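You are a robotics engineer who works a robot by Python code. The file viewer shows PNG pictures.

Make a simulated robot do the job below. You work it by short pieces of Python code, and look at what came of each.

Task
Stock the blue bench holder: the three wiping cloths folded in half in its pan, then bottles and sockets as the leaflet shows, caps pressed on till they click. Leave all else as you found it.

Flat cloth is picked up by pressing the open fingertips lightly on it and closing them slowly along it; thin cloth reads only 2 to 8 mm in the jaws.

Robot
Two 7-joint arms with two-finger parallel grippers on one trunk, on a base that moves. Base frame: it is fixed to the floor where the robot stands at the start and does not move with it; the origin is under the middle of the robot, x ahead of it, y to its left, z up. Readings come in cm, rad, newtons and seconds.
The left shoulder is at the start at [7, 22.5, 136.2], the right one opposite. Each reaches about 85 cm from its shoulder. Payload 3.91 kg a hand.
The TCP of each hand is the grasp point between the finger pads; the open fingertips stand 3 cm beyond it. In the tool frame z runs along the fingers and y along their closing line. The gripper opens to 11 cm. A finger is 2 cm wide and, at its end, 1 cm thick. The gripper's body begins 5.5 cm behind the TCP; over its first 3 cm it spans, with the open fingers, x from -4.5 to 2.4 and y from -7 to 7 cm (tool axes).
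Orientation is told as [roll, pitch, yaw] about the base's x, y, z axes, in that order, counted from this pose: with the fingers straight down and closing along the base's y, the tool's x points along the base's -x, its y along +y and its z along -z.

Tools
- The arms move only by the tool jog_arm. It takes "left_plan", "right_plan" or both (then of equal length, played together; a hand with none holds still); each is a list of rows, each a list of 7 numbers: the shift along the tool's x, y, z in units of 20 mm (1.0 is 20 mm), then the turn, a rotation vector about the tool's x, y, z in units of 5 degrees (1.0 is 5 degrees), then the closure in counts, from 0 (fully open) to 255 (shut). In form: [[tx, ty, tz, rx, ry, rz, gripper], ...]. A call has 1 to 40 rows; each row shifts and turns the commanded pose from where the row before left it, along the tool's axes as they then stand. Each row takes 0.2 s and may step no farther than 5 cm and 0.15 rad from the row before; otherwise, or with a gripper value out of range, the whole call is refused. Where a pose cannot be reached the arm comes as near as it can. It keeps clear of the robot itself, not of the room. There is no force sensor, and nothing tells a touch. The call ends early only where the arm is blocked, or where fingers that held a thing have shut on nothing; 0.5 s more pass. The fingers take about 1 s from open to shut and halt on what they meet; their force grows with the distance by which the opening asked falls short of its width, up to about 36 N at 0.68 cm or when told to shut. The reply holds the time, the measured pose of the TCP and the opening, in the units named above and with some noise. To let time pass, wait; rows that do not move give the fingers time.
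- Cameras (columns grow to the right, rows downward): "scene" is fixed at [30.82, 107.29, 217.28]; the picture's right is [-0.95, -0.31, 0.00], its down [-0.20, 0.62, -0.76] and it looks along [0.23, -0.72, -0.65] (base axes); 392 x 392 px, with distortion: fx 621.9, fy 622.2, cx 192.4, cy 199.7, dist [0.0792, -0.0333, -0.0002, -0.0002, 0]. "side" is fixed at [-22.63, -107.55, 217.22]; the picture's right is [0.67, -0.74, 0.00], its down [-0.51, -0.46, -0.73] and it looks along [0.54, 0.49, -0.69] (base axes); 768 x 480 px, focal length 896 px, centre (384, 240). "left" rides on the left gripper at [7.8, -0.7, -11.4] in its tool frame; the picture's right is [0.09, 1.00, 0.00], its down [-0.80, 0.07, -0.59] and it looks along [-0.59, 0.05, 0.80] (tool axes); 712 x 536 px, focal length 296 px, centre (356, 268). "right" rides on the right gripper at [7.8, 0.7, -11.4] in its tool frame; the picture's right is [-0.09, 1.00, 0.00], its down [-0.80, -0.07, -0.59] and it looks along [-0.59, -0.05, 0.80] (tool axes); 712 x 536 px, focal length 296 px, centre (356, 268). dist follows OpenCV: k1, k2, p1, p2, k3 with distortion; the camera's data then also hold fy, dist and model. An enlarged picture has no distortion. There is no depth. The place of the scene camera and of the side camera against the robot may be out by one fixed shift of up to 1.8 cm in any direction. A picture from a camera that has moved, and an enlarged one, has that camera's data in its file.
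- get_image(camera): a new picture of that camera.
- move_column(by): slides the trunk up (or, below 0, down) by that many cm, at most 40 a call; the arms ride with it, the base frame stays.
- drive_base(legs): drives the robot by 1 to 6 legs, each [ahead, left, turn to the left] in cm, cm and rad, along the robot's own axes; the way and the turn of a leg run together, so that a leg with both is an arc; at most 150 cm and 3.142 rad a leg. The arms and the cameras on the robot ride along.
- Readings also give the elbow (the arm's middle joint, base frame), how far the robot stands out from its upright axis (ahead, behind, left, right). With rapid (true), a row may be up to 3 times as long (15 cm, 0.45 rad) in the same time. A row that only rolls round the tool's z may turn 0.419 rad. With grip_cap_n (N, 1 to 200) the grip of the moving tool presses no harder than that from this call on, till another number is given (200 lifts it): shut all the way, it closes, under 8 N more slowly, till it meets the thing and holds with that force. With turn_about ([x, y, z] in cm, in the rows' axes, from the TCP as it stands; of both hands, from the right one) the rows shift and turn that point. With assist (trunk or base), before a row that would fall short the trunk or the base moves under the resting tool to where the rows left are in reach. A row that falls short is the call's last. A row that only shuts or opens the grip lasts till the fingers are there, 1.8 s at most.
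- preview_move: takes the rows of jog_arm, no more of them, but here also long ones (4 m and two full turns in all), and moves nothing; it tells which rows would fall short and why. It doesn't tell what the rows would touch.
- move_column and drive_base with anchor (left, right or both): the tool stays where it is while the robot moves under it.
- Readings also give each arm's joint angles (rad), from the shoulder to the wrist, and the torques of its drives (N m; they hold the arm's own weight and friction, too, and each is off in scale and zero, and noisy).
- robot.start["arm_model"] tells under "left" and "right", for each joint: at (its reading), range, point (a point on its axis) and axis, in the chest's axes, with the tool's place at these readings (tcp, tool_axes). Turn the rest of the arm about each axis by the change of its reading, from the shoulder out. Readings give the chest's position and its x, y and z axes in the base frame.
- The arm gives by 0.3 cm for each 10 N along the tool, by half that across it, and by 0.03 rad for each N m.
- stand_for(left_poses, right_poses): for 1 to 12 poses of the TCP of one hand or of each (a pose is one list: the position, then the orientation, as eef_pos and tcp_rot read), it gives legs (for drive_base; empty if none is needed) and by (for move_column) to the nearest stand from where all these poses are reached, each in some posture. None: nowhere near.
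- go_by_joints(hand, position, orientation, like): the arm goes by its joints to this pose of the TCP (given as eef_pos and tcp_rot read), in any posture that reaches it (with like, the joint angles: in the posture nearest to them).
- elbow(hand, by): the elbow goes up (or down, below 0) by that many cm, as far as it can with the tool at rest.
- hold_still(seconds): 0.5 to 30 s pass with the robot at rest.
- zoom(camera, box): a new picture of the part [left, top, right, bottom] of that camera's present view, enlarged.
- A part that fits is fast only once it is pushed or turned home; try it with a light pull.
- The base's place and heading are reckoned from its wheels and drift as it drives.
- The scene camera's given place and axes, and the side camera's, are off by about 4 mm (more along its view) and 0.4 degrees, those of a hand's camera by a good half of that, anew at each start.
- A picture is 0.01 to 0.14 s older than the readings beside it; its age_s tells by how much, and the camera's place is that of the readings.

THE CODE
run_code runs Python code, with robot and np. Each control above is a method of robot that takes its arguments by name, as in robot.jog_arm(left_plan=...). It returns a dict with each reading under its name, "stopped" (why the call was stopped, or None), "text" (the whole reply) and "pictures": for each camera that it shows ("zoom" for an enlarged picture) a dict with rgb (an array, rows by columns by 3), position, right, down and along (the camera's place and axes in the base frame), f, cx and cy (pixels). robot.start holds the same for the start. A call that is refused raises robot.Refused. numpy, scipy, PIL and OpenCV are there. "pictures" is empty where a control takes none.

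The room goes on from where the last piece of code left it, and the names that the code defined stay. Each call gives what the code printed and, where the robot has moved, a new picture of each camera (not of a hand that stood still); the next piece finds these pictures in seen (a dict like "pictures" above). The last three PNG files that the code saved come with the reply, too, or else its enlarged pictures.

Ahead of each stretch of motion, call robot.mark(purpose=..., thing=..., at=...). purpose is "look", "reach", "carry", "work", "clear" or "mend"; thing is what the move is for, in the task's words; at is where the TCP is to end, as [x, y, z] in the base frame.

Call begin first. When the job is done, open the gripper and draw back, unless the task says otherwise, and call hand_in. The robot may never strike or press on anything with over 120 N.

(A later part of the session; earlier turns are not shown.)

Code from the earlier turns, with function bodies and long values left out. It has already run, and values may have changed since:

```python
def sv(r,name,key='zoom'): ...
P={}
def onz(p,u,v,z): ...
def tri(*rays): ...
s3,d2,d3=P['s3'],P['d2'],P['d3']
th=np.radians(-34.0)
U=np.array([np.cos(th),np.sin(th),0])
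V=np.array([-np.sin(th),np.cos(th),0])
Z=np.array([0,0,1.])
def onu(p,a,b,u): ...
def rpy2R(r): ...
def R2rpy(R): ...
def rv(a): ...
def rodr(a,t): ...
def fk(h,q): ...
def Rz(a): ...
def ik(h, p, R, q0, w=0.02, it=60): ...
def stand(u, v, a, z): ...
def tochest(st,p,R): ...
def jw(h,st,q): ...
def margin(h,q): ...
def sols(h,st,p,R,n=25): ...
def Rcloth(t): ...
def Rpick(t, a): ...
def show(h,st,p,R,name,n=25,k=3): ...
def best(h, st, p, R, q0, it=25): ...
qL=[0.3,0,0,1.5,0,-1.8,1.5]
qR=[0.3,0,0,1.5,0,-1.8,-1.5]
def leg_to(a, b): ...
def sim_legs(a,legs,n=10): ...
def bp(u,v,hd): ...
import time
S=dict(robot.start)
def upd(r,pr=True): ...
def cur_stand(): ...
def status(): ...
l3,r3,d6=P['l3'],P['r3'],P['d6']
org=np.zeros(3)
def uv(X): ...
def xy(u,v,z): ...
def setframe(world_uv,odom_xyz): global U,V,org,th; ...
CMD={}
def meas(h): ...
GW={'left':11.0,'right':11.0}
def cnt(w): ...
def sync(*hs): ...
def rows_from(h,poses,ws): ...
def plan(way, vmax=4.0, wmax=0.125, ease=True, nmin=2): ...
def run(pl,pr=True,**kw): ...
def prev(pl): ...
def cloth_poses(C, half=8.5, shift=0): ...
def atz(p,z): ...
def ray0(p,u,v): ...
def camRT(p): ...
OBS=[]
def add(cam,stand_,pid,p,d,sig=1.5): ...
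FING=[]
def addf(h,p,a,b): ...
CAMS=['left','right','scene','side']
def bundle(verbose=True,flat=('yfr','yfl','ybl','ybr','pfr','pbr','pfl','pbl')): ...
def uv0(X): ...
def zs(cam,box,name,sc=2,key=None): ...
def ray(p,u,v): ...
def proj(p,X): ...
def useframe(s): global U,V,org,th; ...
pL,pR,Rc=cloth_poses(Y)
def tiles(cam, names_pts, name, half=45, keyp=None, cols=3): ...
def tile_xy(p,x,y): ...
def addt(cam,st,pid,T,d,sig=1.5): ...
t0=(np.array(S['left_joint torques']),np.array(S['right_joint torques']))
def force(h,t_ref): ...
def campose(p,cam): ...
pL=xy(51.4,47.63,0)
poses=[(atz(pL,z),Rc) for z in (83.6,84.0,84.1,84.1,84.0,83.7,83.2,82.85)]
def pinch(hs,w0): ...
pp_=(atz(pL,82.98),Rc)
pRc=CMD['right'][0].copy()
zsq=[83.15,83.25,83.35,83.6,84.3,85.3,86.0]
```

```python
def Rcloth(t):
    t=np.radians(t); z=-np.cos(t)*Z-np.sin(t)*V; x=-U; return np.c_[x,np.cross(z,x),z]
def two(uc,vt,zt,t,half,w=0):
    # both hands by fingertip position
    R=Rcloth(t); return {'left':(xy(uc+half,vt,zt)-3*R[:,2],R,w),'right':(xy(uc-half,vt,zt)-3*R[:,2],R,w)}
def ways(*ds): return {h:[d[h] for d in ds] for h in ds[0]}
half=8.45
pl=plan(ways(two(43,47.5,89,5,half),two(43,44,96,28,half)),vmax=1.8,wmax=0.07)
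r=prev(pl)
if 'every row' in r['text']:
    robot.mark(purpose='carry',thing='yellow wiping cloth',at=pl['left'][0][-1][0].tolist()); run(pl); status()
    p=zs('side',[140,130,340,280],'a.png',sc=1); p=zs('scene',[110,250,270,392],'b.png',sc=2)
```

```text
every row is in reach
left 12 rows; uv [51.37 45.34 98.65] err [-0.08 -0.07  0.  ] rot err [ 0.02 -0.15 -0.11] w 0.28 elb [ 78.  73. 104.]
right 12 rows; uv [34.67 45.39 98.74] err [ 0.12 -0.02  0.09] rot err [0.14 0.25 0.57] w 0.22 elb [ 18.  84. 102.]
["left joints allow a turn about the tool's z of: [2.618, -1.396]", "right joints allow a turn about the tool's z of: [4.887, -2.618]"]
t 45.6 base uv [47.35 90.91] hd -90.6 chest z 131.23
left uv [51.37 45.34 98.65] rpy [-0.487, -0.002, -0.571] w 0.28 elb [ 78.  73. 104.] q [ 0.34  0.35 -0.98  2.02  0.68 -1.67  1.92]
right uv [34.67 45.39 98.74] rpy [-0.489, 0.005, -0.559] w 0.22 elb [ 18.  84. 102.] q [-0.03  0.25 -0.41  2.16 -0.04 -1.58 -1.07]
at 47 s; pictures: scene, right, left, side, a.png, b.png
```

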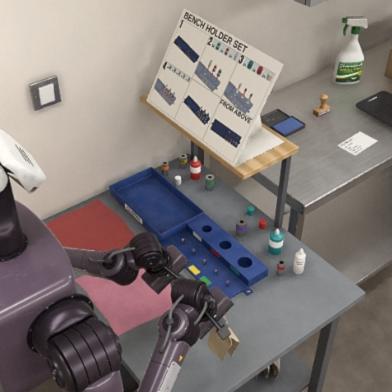

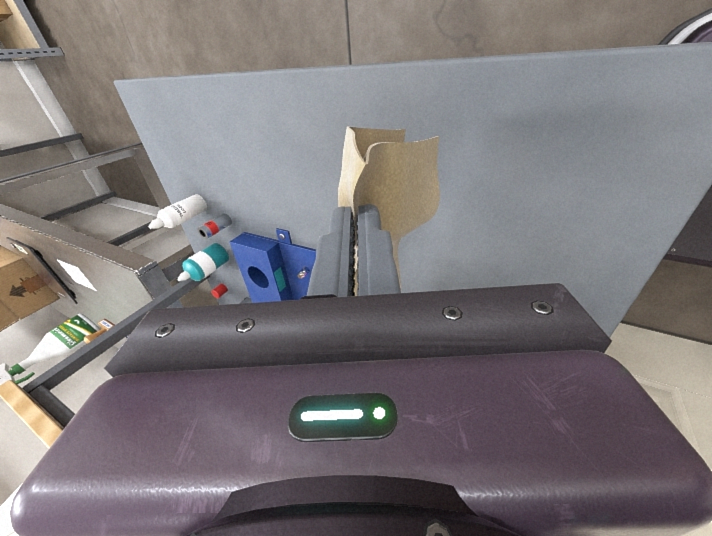

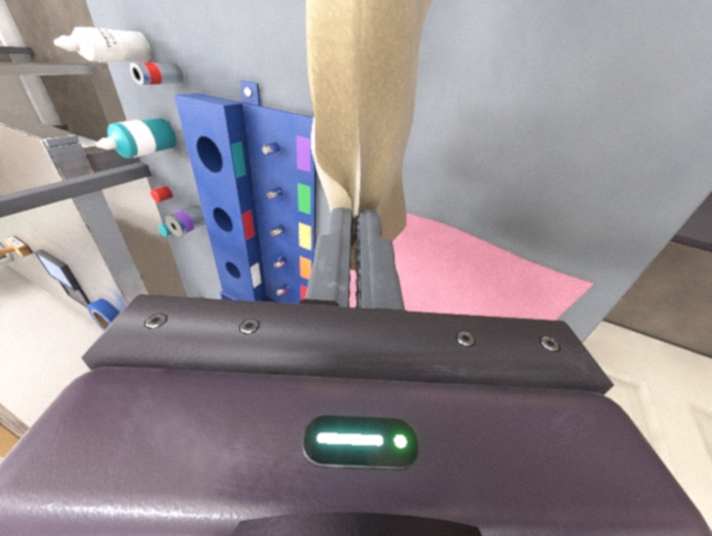

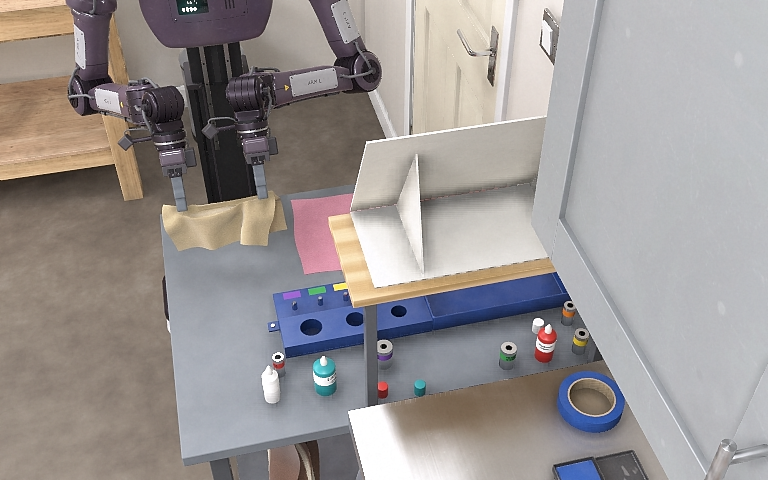

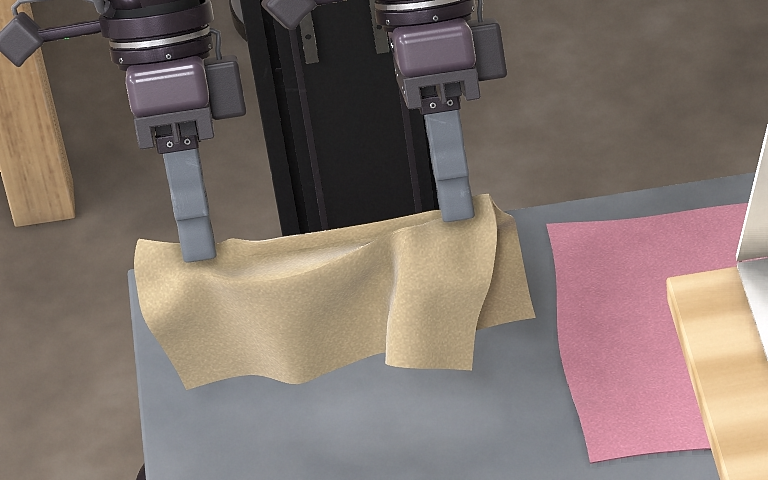

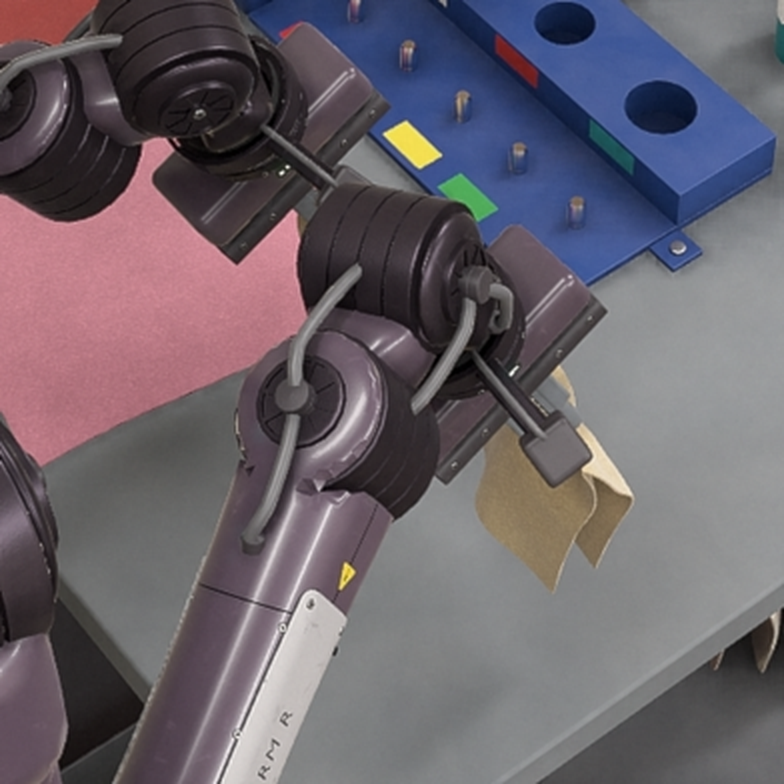

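```python
p=zs('left',[40,10,330,310],'a.png',key='l5',sc=2)
o,M=campose(r3,'right')
for uu in (31,33,35): print('low shelf corner',uv((lambda o,d:o+d*(uu-(o-org)@U)/(d@U))(*ray(r3,783,95))))
print('leg',uv(onz(r3,603,197,0)),uv(onz(r3,600,238,0)))
for (u0,v0,a) in [(70,88,10),(72,88,8),(68,88,14)]:
  for z in (131.2,):
    st=stand(u0,v0,a,z); o=[]
    for nm,(u,v,zz,t) in {'red':(98.2,47,80.2,0),'redup':(95.5,42,96,28),'pink':(71,47,80.2,0),'pinkup':(73,44,96,28),'panback':(95,15,94,40),'panmid':(95,17,89,40),'panfront':(95,26.5,83.5,35)}.items():
        d=two(u,v,zz,t,8.45); l,ml=best('left',st,*d['left'][:2],qL); r_,mr=best('right',st,*d['right'][:2],qR)
        o.append('%s %.2f(e%.0f) %.2f(q4 %.2f)'%(nm,ml,jw('left',st,l)[3][0],mr,r_[3]))
    print(u0,a,z,' | '.join(o))
```

```text
low shelf corner [31.   60.02 42.86]
low shelf corner [33.   60.04 38.12]
low shelf corner [35.   60.06 33.38]
leg [33.25 53.97  0.  ] [33.32 50.59  0.  ]
70 10 131.2 red 0.36(e95) 0.10(q4 1.11) | redup 0.20(e88) 0.27(q4 1.65) | pink 0.36(e92) 0.36(q4 1.82) | pinkup 0.41(e101) 0.24(q4 2.28) | panback 0.36(e96) 0.17(q4 0.61) | panmid 0.37(e96) 0.16(q4 0.57) | panfront 0.36(e95) 0.25(q4 0.90)
72 8 131.2 red 0.35(e96) 0.12(q4 1.16) | redup 0.22(e91) 0.27(q4 1.69) | pink 0.36(e94) 0.36(q4 1.82) | pinkup 0.40(e103) 0.23(q4 2.28) | panback 0.36(e97) 0.18(q4 0.66) | panmid 0.37(e97) 0.17(q4 0.62) | panfront 0.36(e96) 0.26(q4 0.94)
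68 14 131.2 red 0.37(e94) 0.11(q4 1.10) | redup 0.19(e87) 0.25(q4 1.64) | pink 0.34(e90) 0.36(q4 1.84) | pinkup 0.43(e97) 0.22(q4 2.29) | panback 0.34(e96) 0.21(q4 0.65) | panmid 0.35(e95) 0.20(q4 0.60) | panfront 0.35(e94) 0.27(q4 0.90)
at 47 s; pictures: a.png
```

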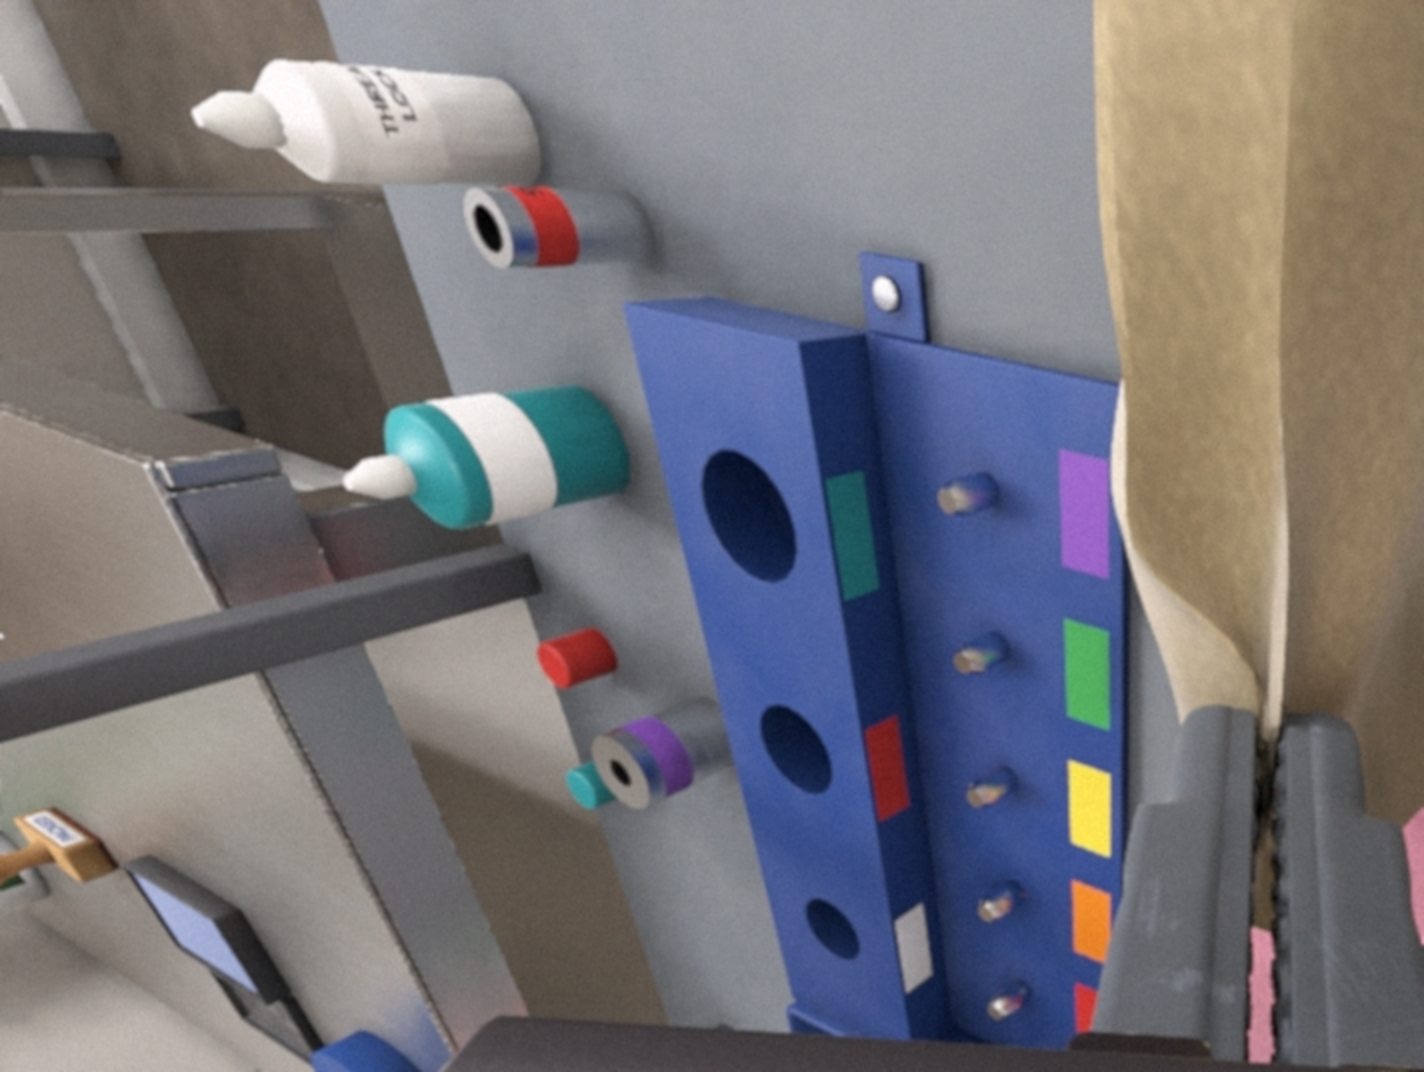

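```python
l5=P['l5']
add('left',1,'L4',l5,{'screw':(884,293),'blockBR':(626,304),'blockFR':(801,342),'holeT':(748,516),'holeR':(796,749),'holeW':(832,928),'peg5':(948,502),'peg4':(964,663),'peg3':(976,796),'peg2':(987,910),'peg1':(998,1009),'redsock':(488,228),'purple':(620,773),'rcap':(552,663),'wtip':(197,117),'tealtip':(347,482),'tab2':(861,253),'tab1':(921,262)},2)
add('scene',0,'sc',s3,{'peg1':(845,386),'peg2':(897,435)},2)
CAM,STS,PP,PT=bundle(); W={n:uv0(PT[n]) for n in PT}; useframe(STS[1])
robot.mark(purpose='carry',thing='yellow wiping cloth',at=xy(82,45,98.6).tolist())
r=upd(robot.elbow(hand='left',by=-2.5)); status()
def drive_to(u,v,a):
    b=np.array(S['robot x, y, heading']); t=np.r_[xy(u,v,0)[:2],th-np.pi/2+np.radians(a)]
    l=leg_to(b,t); print('leg',l); r=upd(robot.drive_base(legs=[l])); print(r['text'].split('\n')[-1]); sync(); status()
eu=uv(S['left_elbow'])[0]-uv(np.r_[S['robot x, y, heading'][:2],0])[0]; print(eu)
if eu<26: drive_to(69,88.5,12)
```

```text
rms 0.45 fing [-0.34  0.39 -0.46 -0.35  0.66  0.05]
left [ 0.05 -0.17  0.38] [-0.34 -0.06  0.07]
right [-0.02  0.22  0.13] [ 0.18 -0.06 -0.01]
scene [-1.33 -0.33 -1.12] [-0.18  0.12 -0.03]
side [ 0.38 -0.88  0.4 ] [ 0.23 -0.13  0.04]
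{0: ([0.0, 0.0], np.float64(0.0)), 1: ([2.14, -0.85], np.float64(1.37))}
t 48.0 base uv [47.32 90.92] hd -90.6 chest z 131.24
left uv [51.35 45.36 98.64] rpy [-0.487, -0.002, -0.571] w 0.28 elb [ 75.  78. 102.] q [ 0.16  0.23 -0.63  2.04 -0.3  -1.65  2.54]
right uv [34.66 45.38 98.73] rpy [-0.489, 0.004, -0.559] w 0.22 elb [ 18.  84. 102.] q [-0.03  0.25 -0.41  2.16 -0.04 -1.58 -1.07]
27.923018886233187
at 48 s; pictures: scene, side
```

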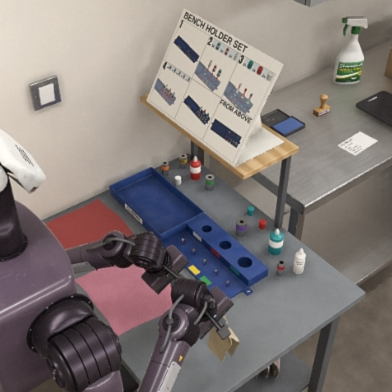

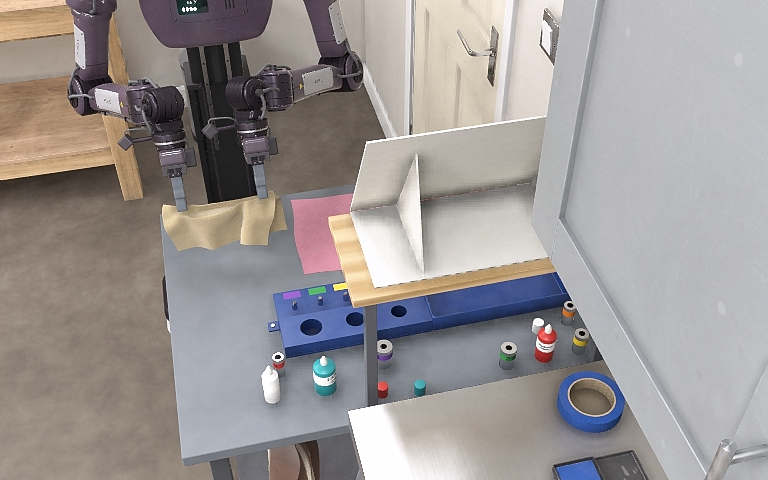

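```python
drive_to(68.5,88.5,12)
```

```text
leg [4.519692032979175, 20.87508467074044, 0.22007259162900694]
chest axes: [[-0.3473, -0.9377, -0.0027], [0.9377, -0.3473, 0.0001], [-0.001, -0.0026, 1.0]]
t 50.6 base uv [69.04 89.03] hd -77.5 chest z 131.24
left uv [82.82 44.91 98.65] rpy [-0.487, 0.0, -0.347] w 0.28 elb [ 99.  82. 102.] q [ 0.16  0.23 -0.63  2.04 -0.29 -1.65  2.53]
right uv [66.56 41.16 98.79] rpy [-0.489, 0.004, -0.335] w 0.22 elb [ 42.  75. 102.] q [-0.03  0.24 -0.41  2.16 -0.04 -1.58 -1.07]
at 51 s; pictures: scene, right, left, side
```

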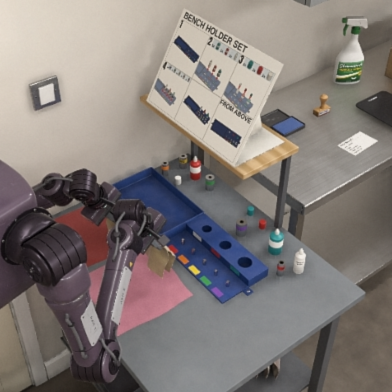

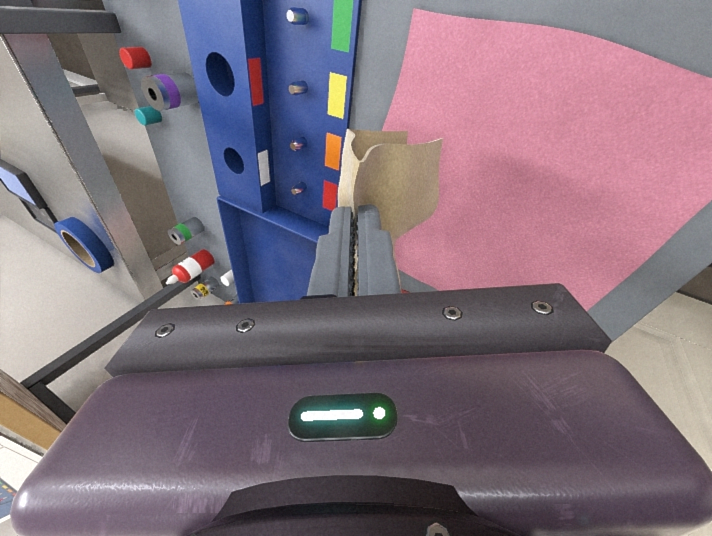

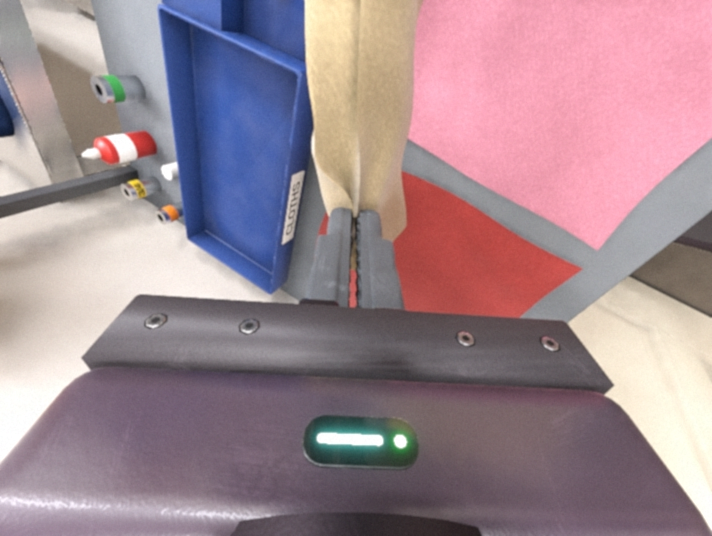

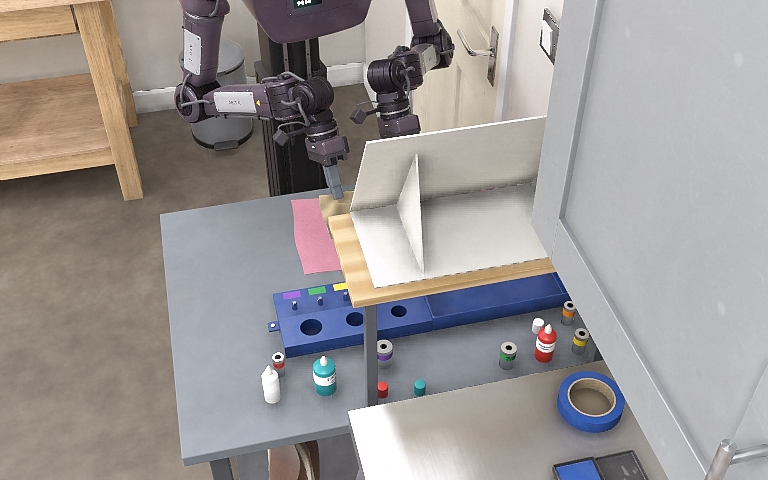

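```python
p=zs('left',[60,0,340,310],'a.png',key='l6',sc=2)
p=zs('right',[100,0,440,310],'b.png',key='r6',sc=2)
p=zs('left',[480,180,712,400],'c.png',key='l6b',sc=1)
```

```text
at 53 s; pictures: a.png, b.png, c.png
```

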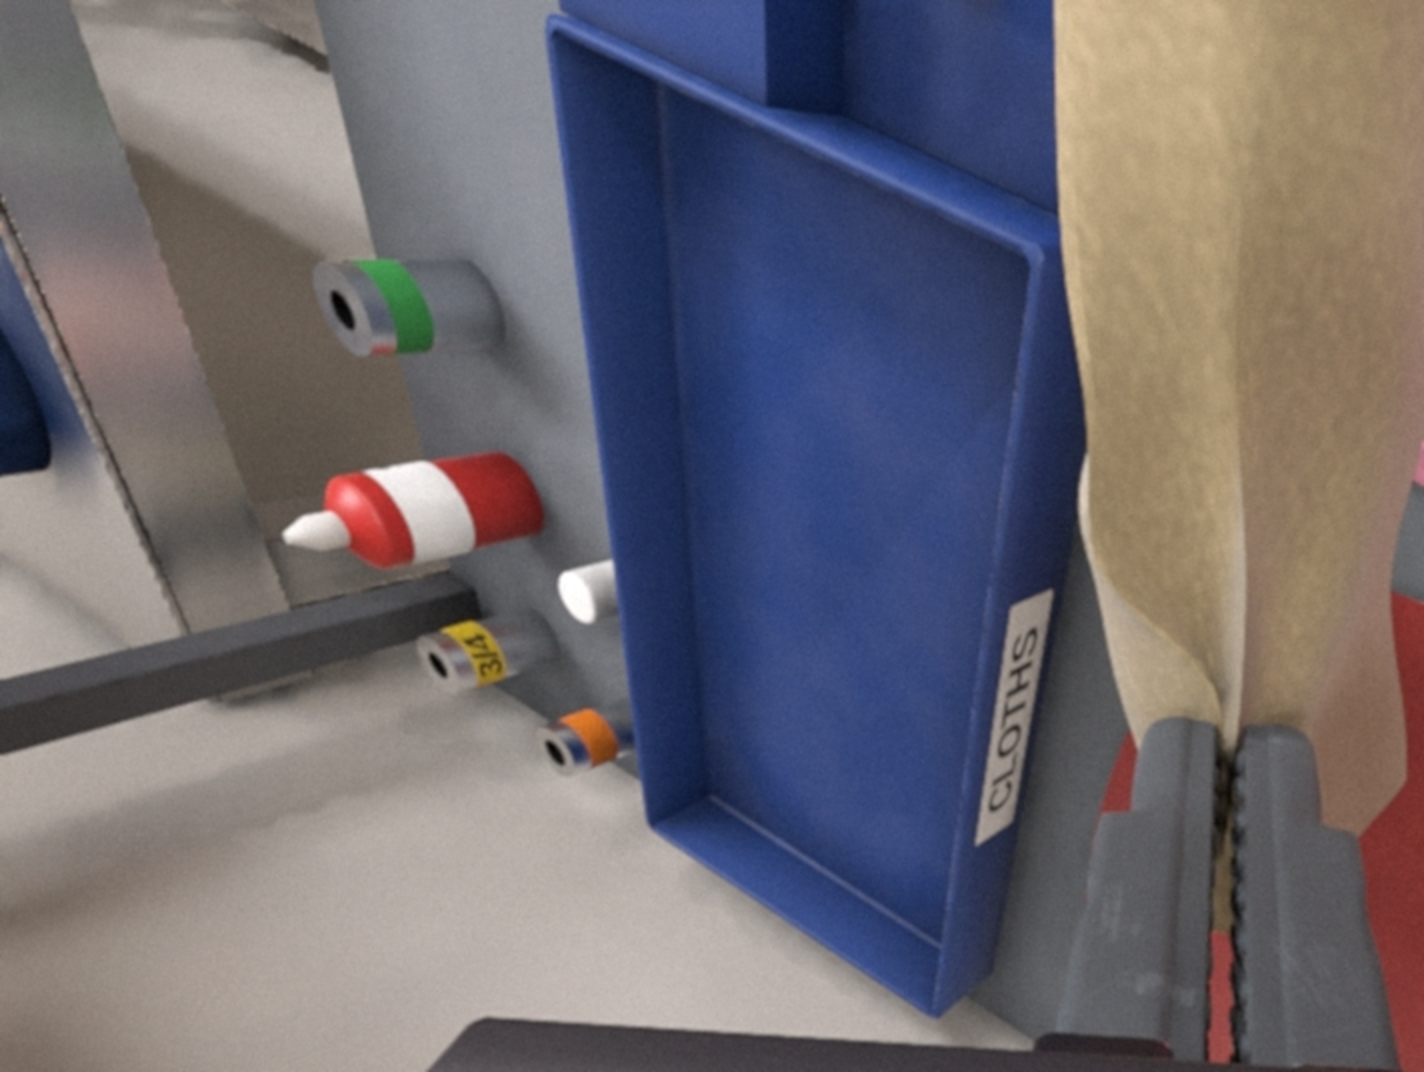

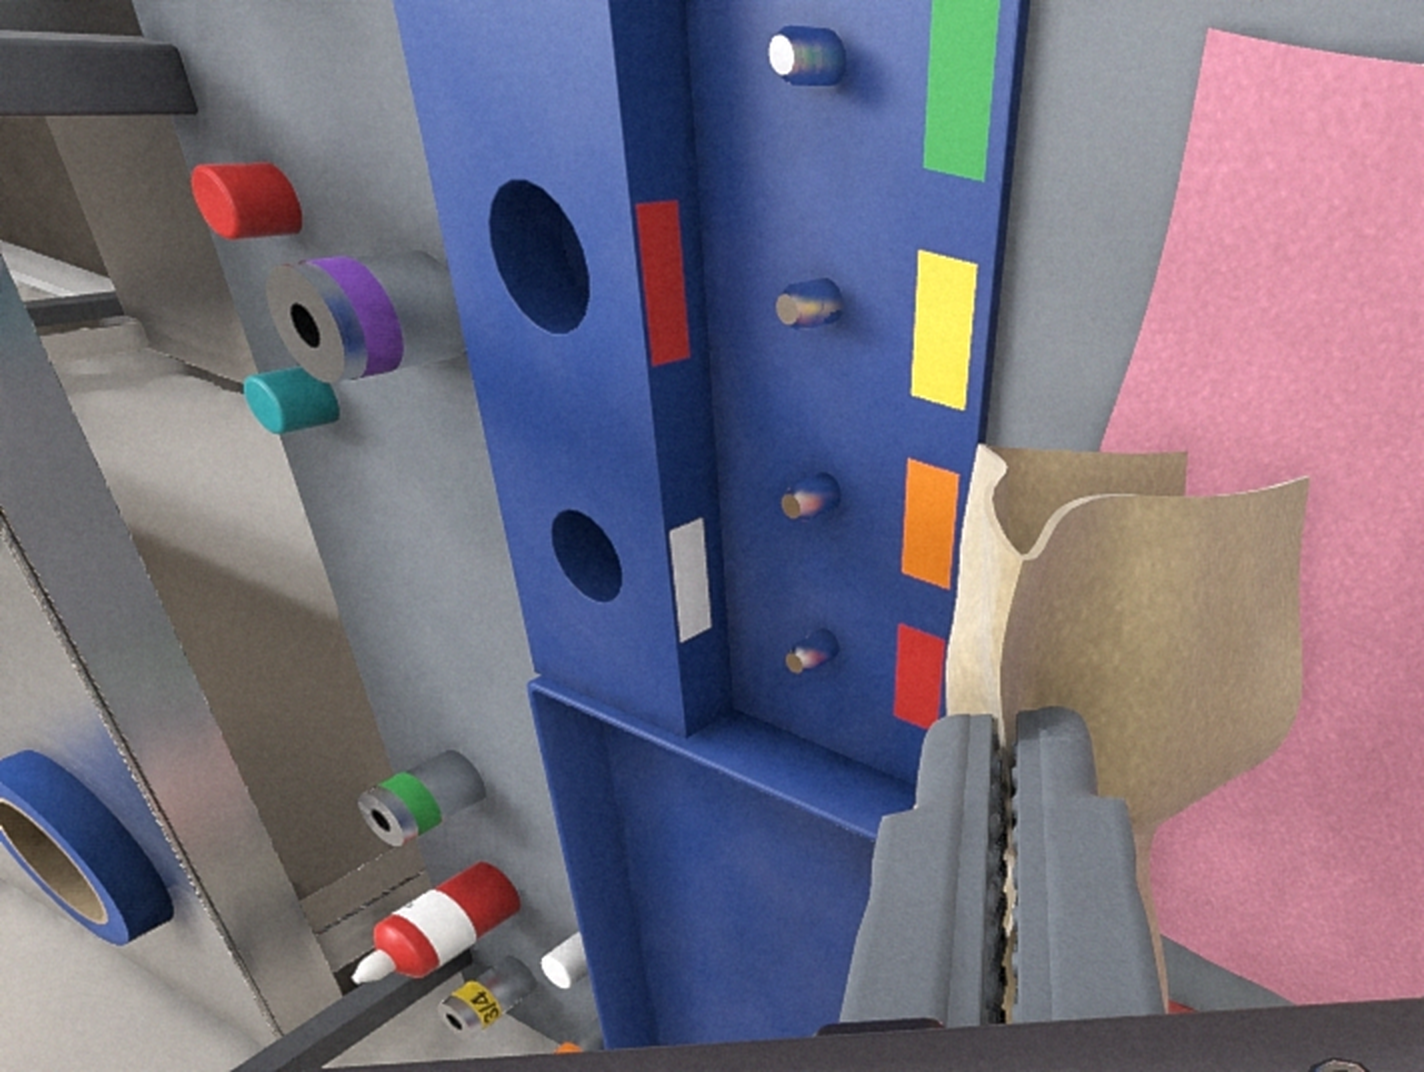

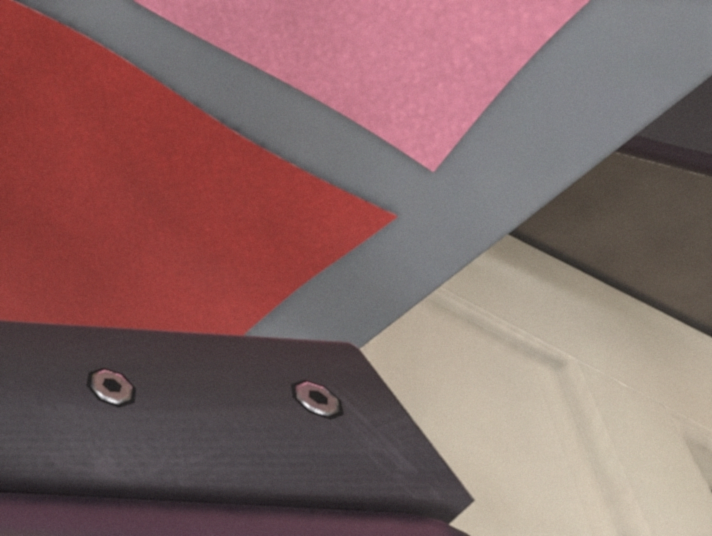

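```python
l6,r6,l6b=P['l6'],P['r6'],P['l6b']
add('left',2,'L5',l6,{'green':(343,310),'redtip':(286,537),'wcap':(576,596),'yellow':(438,663),'orange':(555,752),'panBR':(551,20),'panFR':(1039,249),'panFL':(937,1015),'panBL':(649,825)},2)
add('left',2,'L5',l6b,{'pfl':(433,172),'rfr':(399,216)})
add('right',2,'R3b',r6,{'peg4':(782,55),'peg3':(789,310),'peg2':(791,505),'peg1':(794,662),'holeR':(539,256),'holeW':(587,555),'rcap':(214,201),'tcap':(263,404),'purple':(305,325),'green':(380,820),'redtip':(355,978),'yellow':(454,1020),'wcap':(557,970),'panBR':(531,683),'pbr':(1209,29)},2)
add('scene',0,'sc',s3,{'panFL':(485,124),'panBL':(690,30),'panFR':(738,367),'rfl':(96,342),'rbl':(430,186),'rbr':(634,384),'rfr':(288,567)},2)
FLAT=('yfr','yfl','ybl','ybr','pfr','pbr','pfl','pbl','rfl','rbl','rbr','rfr')
CAM,STS,PP,PT=bundle(flat=FLAT); W={n:uv0(PT[n]) for n in PT}; useframe(STS[2])
for n in W: print(n,W[n])
status()
print('pan floor',uv(onz(l6,711,797,80.4)),uv(onz(l6,941,946,80.4)),uv(onz(l6,661,85,80.4)))
print('table far edge',uv(onz(l6,1000,1015,80.05)),uv(onz(l6,510,700,80.05)))
dd=dict(seen['left']); dd['cam']='left'
print('door floor',uv(onz(l6b,512,237,0)),uv(onz(l6b,711,340,0)))
```

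```text
rms 0.54 fing [-0.46  0.14 -1.56  0.33  0.14 -1.03]
left [ 0.12 -0.16  0.48] [-0.27 -0.36  0.26]
right [0.   0.13 0.22] [ 0.12 -0.25  0.2 ]
scene [-1.05 -0.35 -2.03] [-0.15 -0.13 -0.08]
side [ 0.43 -1.05 -0.51] [ 0.23 -0.   -0.11]
{0: ([0.0, 0.0], np.float64(0.0)), 1: ([1.53, -0.51], np.float64(0.92)), 2: ([1.78, -1.1], np.float64(1.18))}
blockBR [50.38 13.51 83.14]
blockFR [50.4  21.28 83.14]
green [92.38  1.67 84.89]
holeR [65.35 17.5  83.27]
holeT [56.3  17.39 83.2 ]
holeW [74.44 17.43 83.24]
orange [108.15   9.24  84.93]
panBL [110.3   13.63  83.86]
panBR [80.66 13.66 83.72]
panFL [110.14  30.93  83.95]
panFR [80.7  30.56 83.33]
pbl [83.02 34.64 79.99]
pbr [58.03 35.62 79.95]
peg1 [76.29 25.45 81.91]
peg2 [70.66 25.6  82.1 ]
peg3 [65.14 25.79 82.28]
peg4 [59.74 25.8  82.31]
peg5 [54.32 25.79 82.3 ]
pfl [84.16 60.03 79.99]
pfr [59.11 60.92 79.98]
plateFR [50.39 31.08 80.24]
purple [68.91  7.85 84.88]
rbl [111.08  35.14  79.99]
rbr [86.33 34.93 79.99]
rcap [66.87  0.49 82.25]
redsock [48.6  10.11 84.83]
redtip [100.17   1.91  89.14]
rfl [111.1   60.49  79.99]
rfr [86.1  60.37 79.99]
screw [49.16 22.31 80.46]
tab1 [48.18 23.48 80.09]
tab2 [48.21 21.11 80.08]
tcap [73.93 -0.69 82.29]
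tealtip [56.61  4.55 89.03]
wcap [101.43   8.63  82.34]
wtip [46.38  4.73 89.05]
ybl [55.81 35.05 80.01]
ybr [30.7  35.37 80.  ]
yellow [107.52   1.68  84.92]
yfl [56.23 60.43 79.99]
yfr [31.25 60.61 79.98]
t 50.6 base uv [68.91 89.66] hd -77.3 chest z 131.24
left uv [82.83 45.59 98.65] rpy [-0.487, 0.0, -0.347] w 0.28 elb [ 99.  83. 102.] q [ 0.16  0.23 -0.63  2.04 -0.29 -1.65  2.53]
right uv [66.59 41.79 98.79] rpy [-0.489, 0.004, -0.335] w 0.22 elb [ 42.  75. 102.] q [-0.03  0.24 -0.41  2.16 -0.04 -1.58 -1.07]
pan floor [110.37  13.79  80.4 ] [110.3   28.34  80.4 ] [81.84 13.89 80.4 ]
table far edge [112.7   31.93  80.05] [113.33  -1.64  80.05]
door floor [114.43 105.58   0.  ] [114.66 130.28   0.  ]
at 53 s; pictures: none, as the robot has not moved
```

```python
for p in (l6,l6b,r6,seen['left'],seen['right']): print(np.array(p['position']).tolist(),np.array(p['along']).round(4).tolist(),p['f'],p['cx'],p['cy'],p.get('age_s'))
for k in PP: print(k,PP[k][:3].round(3).tolist(),np.degrees(PP[k][3:]).round(3).tolist())
for c,s_,pid,(o,M),n,q,sg in OBS:
    if s_==2 or pid=='L4':
        X=Rz(STS[s_][2])@PT[n]+np.r_[STS[s_][:2],0]; d=M.T@(X-o); d=rv(PP[pid][3:]).T@(d-PP[pid][:3]); d=rv(CAM[c][3:]).T@(d-CAM[c][:3]); print(pid,n,((d[:2]/d[2]-q)/sg).round(1),end='; ')
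for n,a,b in [('green',(343,310),(380,820)),('redtip',(286,537),(355,978)),('wcap',(576,596),(557,970)),('yellow',(438,663),(454,1020)),('panBR',(551,20),(531,683))]:
    X,e=tri(ray(l6,*a),ray(r6,*b)); print(n,uv(X),e)
```

```text
[90.4, -0.55, 109.09] [0.4462, -0.511, -0.7347] 511.4 615.5 463.4 0.085
[90.4, -0.55, 109.09] [0.4462, -0.511, -0.7347] 720.6 -155.3 214.4 0.085
[75.03, 6.15, 108.51] [0.418, -0.5937, -0.6875] 511.4 504.7 463.4 0.094
[90.41, -0.56, 109.08] [0.4462, -0.5109, -0.7348] 295.8 356.0 268.0 0.113
[75.05, 6.14, 108.5] [0.4179, -0.5936, -0.6877] 295.8 356.0 268.0 0.088
L0 [0.04, 0.144, 0.007] [-0.106, 0.05, -0.091]
L1 [0.116, 0.017, 0.05] [-0.011, 0.062, 0.031]
L2 [-0.033, 0.004, -0.017] [-0.007, -0.034, 0.01]
L3 [-0.036, -0.049, 0.015] [0.02, -0.022, 0.016]
L4 [0.003, -0.06, -0.029] [0.051, -0.006, 0.058]
L5 [-0.039, -0.011, -0.0] [0.003, -0.058, 0.004]
R0 [-0.081, 0.126, 0.127] [-0.073, -0.069, -0.008]
R1 [-0.013, -0.032, 0.002] [0.025, -0.008, -0.018]
R2 [0.04, -0.014, -0.015] [0.013, 0.031, 0.005]
R3 [0.031, -0.055, -0.03] [0.058, 0.032, 0.054]
R3b [0.029, 0.008, -0.027] [-0.013, 0.009, -0.004]
L4 screw [0.7 0.6]; L4 blockBR [-0.1 -0.4]; L4 blockFR [-0.4  0.1]; L4 holeT [-0.1 -0.5]; L4 holeR [ 0.1 -0.1]; L4 holeW [0.3 0.4]; L4 peg5 [-0.1 -0.1]; L4 peg4 [-0.4  0.1]; L4 peg3 [0.2 0.7]; L4 peg2 [-0.2  0.2]; L4 peg1 [-0.8 -0.2]; L4 redsock [ 0.1 -0.8]; L4 purple [ 0.3 -0.5]; L4 rcap [0.6 0.9]; L4 wtip [ 0.1 -1.1]; L4 tealtip [ 0.6 -0.3]; L4 tab2 [ 0.1 -0.1]; L4 tab1 [-0.9  0.1]; L5 green [-0.  -0.2]; L5 redtip [ 0.1 -0. ]; L5 wcap [-0.   0.6]; L5 yellow [-0.3  0.4]; L5 orange [-0.4 -0.3]; L5 panBR [ 0.3 -0.3]; L5 panFR [0.2 0. ]; L5 panFL [-1.   0.4]; L5 panBL [ 0.  -0.3]; L5 pfl [-0.3 -0.2]; L5 rfr [-0.2 -0.2]; R3b peg4 [0.1 0.1]; R3b peg3 [-0.3 -0.7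]; R3b peg2 [0.3 0.1]; R3b peg1 [0.6 0.2]; R3b holeR [-0.2  0.2]; R3b holeW [-0.3  0.5]; R3b rcap [-0.2 -0.2]; R3b tcap [0.1 0.1]; R3b purple [-0.1 -0.5]; R3b green [ 0.4 -0.3]; R3b redtip [0.3 0.4]; R3b yellow [0.  0.3]; R3b wcap [-0.7  1.1]; R3b panBR [-0.1 -0.4]; R3b pbr [ 0.3 -0.1]; green [92.47  1.54 84.8 ] [0.06, 0.06]
redtip [100.41   1.56  88.96] [0.04, 0.04]
wcap [101.62   8.36  82.06] [0.0, 0.0]
yellow [107.7    1.45  84.74] [0.06, 0.06]
panBR [80.69 13.65 83.69] [0.04, 0.04]
at 53 s; pictures: none, as the robot has not moved
```

```python
ALL=list(OBS)
def trial(f,label):
    global OBS
    OBS=[o for o in ALL if f(o)]
    cam,st,pp,pt=bundle(verbose=False,flat=FLAT); OBS=list(ALL)
    print(label,'ycloth z %.2f'%pt['yfl'][2],'scene',cam['scene'][:3],'L',cam['left'][:3],np.degrees(cam['left'][3:]),{k:(v[:2].round(2).tolist(),round(float(np.degrees(v[2])),2)) for k,v in st.items() if k},'pegs',[uv0(pt['peg%d'%i]).round(2).tolist() for i in (1,3,5) if 'peg%d'%i in pt],'pp',max(np.abs(v[:3]).max() for v in pp.values()).round(3))
    return cam,st,pp,pt
t=time.time()
trial(lambda o:o[2]!='L5','noL5'); print(time.time()-t)
trial(lambda o:o[2]!='R3b','noR3b')
trial(lambda o:o[4] not in('pfl','rfr','panFR','panFL','panBL'),'no pan/cloth')
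```

```text
noL5 ycloth z 80.21 scene [-1.32 -0.69 -1.19] L [ 0.05 -0.17  0.38] [-0.34 -0.07  0.07] {1: ([2.13, -0.85], 1.37), 2: ([2.31, -1.44], 1.48)} pegs [[75.69, 25.24, 82.13], [64.64, 25.56, 82.49], [53.88, 25.59, 82.54]] pp 0.085
42.38306641578674
noR3b ycloth z 80.22 scene [-1.34 -0.75 -1.19] L [ 0.06 -0.18  0.37] [-0.36 -0.09  0.06] {1: ([2.13, -0.85], 1.37), 2: ([2.37, -1.7], 1.71)} pegs [[75.9, 25.13, 81.93], [64.61, 25.56, 82.51], [53.87, 25.59, 82.54]] pp 0.085
no pan/cloth ycloth z 80.21 scene [-1.28 -0.81 -1.2 ] L [ 0.06 -0.17  0.38] [-0.32 -0.1   0.07] {1: ([2.13, -0.83], 1.36), 2: ([2.35, -1.53], 1.55)} pegs [[75.68, 25.25, 82.14], [64.64, 25.55, 82.48], [53.88, 25.58, 82.54]] pp 0.089
at 53 s; pictures: none, as the robot has not moved
```

```python
ZEQ=[]  # groups of points of equal height
ZFIX={}
def bundle(verbose=True,iters=12):
    names=sorted({o[4] for o in OBS}); pids=sorted({o[2] for o in OBS if o[0] in('left','right')}); sts=sorted({o[1] for o in OBS}-{0})
    ci=np.array([CAMS.index(o[0]) for o in OBS]); si=np.array([([0]+sts).index(o[1]) for o in OBS]); pi=np.array([pids.index(o[2])+1 if o[2] in pids else 0 for o in OBS]); ni=np.array([names.index(o[4]) for o in OBS])
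    O=np.array([o[3][0] for o in OBS]); M=np.array([o[3][1] for o in OBS]); Q=np.array([o[5] for o in OBS]); SG=np.array([o[6] for o in OBS])[:,None]
    a,b=24+3*len(sts),24+3*len(sts)+6*len(pids)
    X0=[]
    for n in names:
        if n in PT: X0.append(PT[n]); continue
        o=[o for o in OBS if o[4]==n][0]; d=o[3][1]@np.r_[o[5],1]; X0.append(o[3][0]+d*(83-o[3][0][2])/d[2])
    X0=np.array(X0)
    def res(x):
        cam=x[:24].reshape(4,6); st=np.r_[np.zeros((1,3)),x[24:a].reshape(-1,3)]; pp=np.r_[np.zeros((1,6)),x[a:b].reshape(-1,6)]; pt=x[b:].reshape(-1,3)
        X=pt[ni]; c,s=np.cos(st[si,2]),np.sin(st[si,2]); X=np.c_[c*X[:,0]-s*X[:,1]+st[si,0],s*X[:,0]+c*X[:,1]+st[si,1],X[:,2]]
        d=np.einsum('nji,nj->ni',M,X-O); d=np.einsum('nji,nj->ni',rv(pp[:,3:])[pi],d-pp[pi,:3]); Rc=rv(cam[:,3:]); d=np.einsum('nji,nj->ni',Rc[ci],d-cam[ci,:3])
        r=[((d[:,:2]/d[:,2:]-Q)/SG).ravel()]
        for h,d0,(qa,qb),yy in FING:
            k=CAMS.index(h); d=Rc[k].T@(d0-cam[k,:3]); y_=Rc[k].T@yy; na=np.cross(np.r_[qa,1],np.r_[qb,1]); na/=np.linalg.norm(na)
            ts=[np.linalg.lstsq(np.c_[np.r_[q_,1],-y_],d,rcond=None)[0][1] for q_ in(qa,qb)]
            r.append([d@na/0.08,(ts[0]+ts[1])/2/0.03,y_@na/0.004])
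        r.append((cam/np.array([[.2]*3+[.004]*3]*2+[[1.]*3+[.007]*3]*2)).ravel()); r.append((pp[1:]/np.array([.05]*3+[.001]*3)).ravel())
        for g in ZEQ:
            z=pt[[names.index(n) for n in g if n in names],2]; r.append((z-z.mean())/0.03)
        for n,(z,sg) in ZFIX.items(): r.append([(pt[names.index(n),2]-z)/sg])
        r.append(((pt-X0)/50).ravel()); return np.concatenate(r)
    x=np.r_[np.zeros(24),np.concatenate([STS.get(k,np.zeros(3)) for k in sts]),np.zeros(6*len(pids)),X0.ravel()]; n0=2*len(OBS)
    for it in range(iters):
        r=res(x); J=np.empty((len(r),len(x)))
        for j in range(len(x)): y=x.copy(); y[j]+=1e-6; J[:,j]=(res(y)-r)/1e-6
        w=np.ones(len(r))
        if it>1: w[:n0]=1/np.sqrt(np.maximum(1,np.abs(r[:n0])/2))
        dx=-np.linalg.lstsq(J*w[:,None],r*w,rcond=None)[0]; x=x+dx
        if it>2 and np.abs(dx).max()<2e-3: break
    r=res(x); cam=dict(zip(CAMS,x[:24].reshape(4,6))); st={0:np.zeros(3)}; st.update(zip(sts,x[24:a].reshape(-1,3))); pp=dict(zip(pids,x[a:b].reshape(-1,6))); pt=dict(zip(names,x[b:].reshape(-1,3)))
    if verbose:
        print('it',it,'rms',np.sqrt((r[:n0]**2).mean()).round(2),'fing',r[n0:n0+3*len(FING)],'pp max',max(np.abs(v[:3]).max() for v in pp.values()).round(3))
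        for o,e in zip(OBS,r[:n0].reshape(-1,2)):
            if np.abs(e).max()>2.5: print('  out',o[2],o[4],e)
        for c in cam: print(c,cam[c][:3],np.degrees(cam[c][3:]))
        print({k:(v[:2].round(2).tolist(),round(float(np.degrees(v[2])),2)) for k,v in st.items()})
    return cam,st,pp,pt
ZEQ[:]=[FLAT,('panBR','panFR','panFL','panBL'),('holeT','holeR','holeW','blockFR','blockBR')]; ZFIX['yfl']=(80.2,0.08)
t=time.time(); CAM,STS,PP,PT=bundle(); print(time.time()-t); W={n:uv0(PT[n]) for n in PT}; useframe(STS[2])
print('; '.join('%s %s'%(n,W[n]) for n in W)); status()
print('door floor',uv(onz(l6b,512,237,0)),uv(onz(l6b,711,340,0)),'table far edge',uv(onz(l6,1000,1015,80.0)),uv(onz(l6,510,700,80.0)))
```

```text
it 3 rms 0.45 fing [-0.33  0.42 -0.52 -0.36  0.81  0.1 ] pp max 0.076
left [ 0.06 -0.16  0.38] [-0.31 -0.08  0.08]
right [-0.02  0.2   0.14] [ 0.14 -0.05 -0.02]
scene [-1.32 -0.94 -1.32] [-0.37  0.1  -0.11]
side [ 0.5  -0.97  0.33] [ 0.2  -0.16  0.09]
{0: ([0.0, 0.0], 0.0), 1: ([2.13, -0.84], 1.35), 2: ([2.36, -1.5], 1.54)}
1.0635654926300049
blockBR [49.99 13.36 83.37]; blockFR [49.99 21.11 83.37]; green [91.67  1.54 84.98]; holeR [64.86 17.25 83.39]; holeT [55.87 17.26 83.39]; holeW [73.88 17.23 83.39]; orange [107.35   9.04  84.97]; panBL [109.57  13.34  83.86]; panBR [80.04 13.47 83.86]; panFL [109.52  30.52  83.86]; panFR [79.99 30.5  83.85]; pbl [82.36 34.38 80.22]; pbr [57.55 35.34 80.19]; peg1 [75.68 25.26 82.13]; peg2 [70.09 25.41 82.34]; peg3 [64.64 25.56 82.48]; peg4 [59.26 25.59 82.54]; peg5 [53.87 25.59 82.54]; pfl [83.56 59.58 80.22]; pfr [58.71 60.51 80.21]; plateFR [49.96 30.86 80.5 ]; purple [68.37  7.71 85.04]; rbl [110.12  34.88  80.22]; rbr [85.64 34.67 80.22]; rcap [66.33  0.4  82.43]; redsock [48.23  9.98 85.02]; redtip [99.43  1.76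 89.18]; rfl [110.2   60.05  80.22]; rfr [85.49 59.91 80.22]; screw [48.74 22.14 80.69]; tab1 [47.78 23.3  80.33]; tab2 [47.8  20.95 80.31]; tcap [73.34 -0.8  82.46]; tealtip [56.23  4.45 89.2 ]; wcap [100.67   8.44  82.43]; wtip [46.05  4.67 89.21]; ybl [55.34 34.79 80.25]; ybr [30.37 35.16 80.22]; yellow [106.71   1.53  84.97]; yfl [55.85 60.02 80.21]; yfr [30.96 60.28 80.21]
t 50.6 base uv [68.77 89.26] hd -77.7 chest z 131.24
left uv [82.41 45.1  98.65] rpy [-0.487, 0.0, -0.347] w 0.28 elb [ 99.  82. 102.] q [ 0.16  0.23 -0.63  2.04 -0.29 -1.65  2.53]
right uv [66.15 41.4  98.79] rpy [-0.489, 0.004, -0.335] w 0.22 elb [ 42.  75. 102.] q [-0.03  0.24 -0.41  2.16 -0.04 -1.58 -1.07]
door floor [113.8  105.28   0.  ] [114.07 130.02   0.  ] table far edge [112.2   31.44  80.  ] [112.72  -2.07  80.  ]
at 53 s; pictures: none, as the robot has not moved
```

```python
sync(); print(np.linalg.norm(CMD['left'][0]-CMD['right'][0]))
UC=94.8; half=8.4
pl=plan(ways(two(89,35,96.6,31,half),two(UC,25,96.3,35,half),two(UC,17.2,93.0,35,half)),vmax=2.0,wmax=0.06)
r=prev(pl)
if 'every row' in r['text']:
    robot.mark(purpose='carry',thing='yellow wiping cloth',at=pl['left'][0][-1][0].tolist()); run(pl); status()
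    p=zs('side',[410,240,600,360],'a.png',sc=1); p=zs('scene',[100,140,220,260],'b.png',sc=2)
```

```text
16.682200094711725
every row is in reach
left 21 rows; uv [103.17  18.88  95.47] err [-0.03 -0.04  0.01] rot err [ 0.06 -0.31  0.09] w 0.28 elb [ 98.  66. 111.]
right 21 rows; uv [86.47 18.85 95.55] err [ 0.07 -0.08  0.09] rot err [0.05 0.1  0.26] w 0.22 elb [ 60.  55. 115.]
["left joints allow a turn about the tool's z of: [6.283, -2.094]", "right joints allow a turn about the tool's z of: [0.524, -3.142]"]
t 57.9 base uv [68.76 89.27] hd -77.7 chest z 131.19
left uv [103.17  18.88  95.47] rpy [-0.607, -0.004, -0.565] w 0.28 elb [ 98.  66. 111.] q [ 0.75  0.04 -0.03  0.9  -0.32 -1.02  1.7 ]
right uv [86.47 18.85 95.55] rpy [-0.611, 0.002, -0.562] w 0.22 elb [ 60.  55. 115.] q [ 0.94 -0.21 -0.78  0.65 -0.02 -1.12 -0.59]
at 59 s; pictures: scene, right, left, side, a.png, b.png
```

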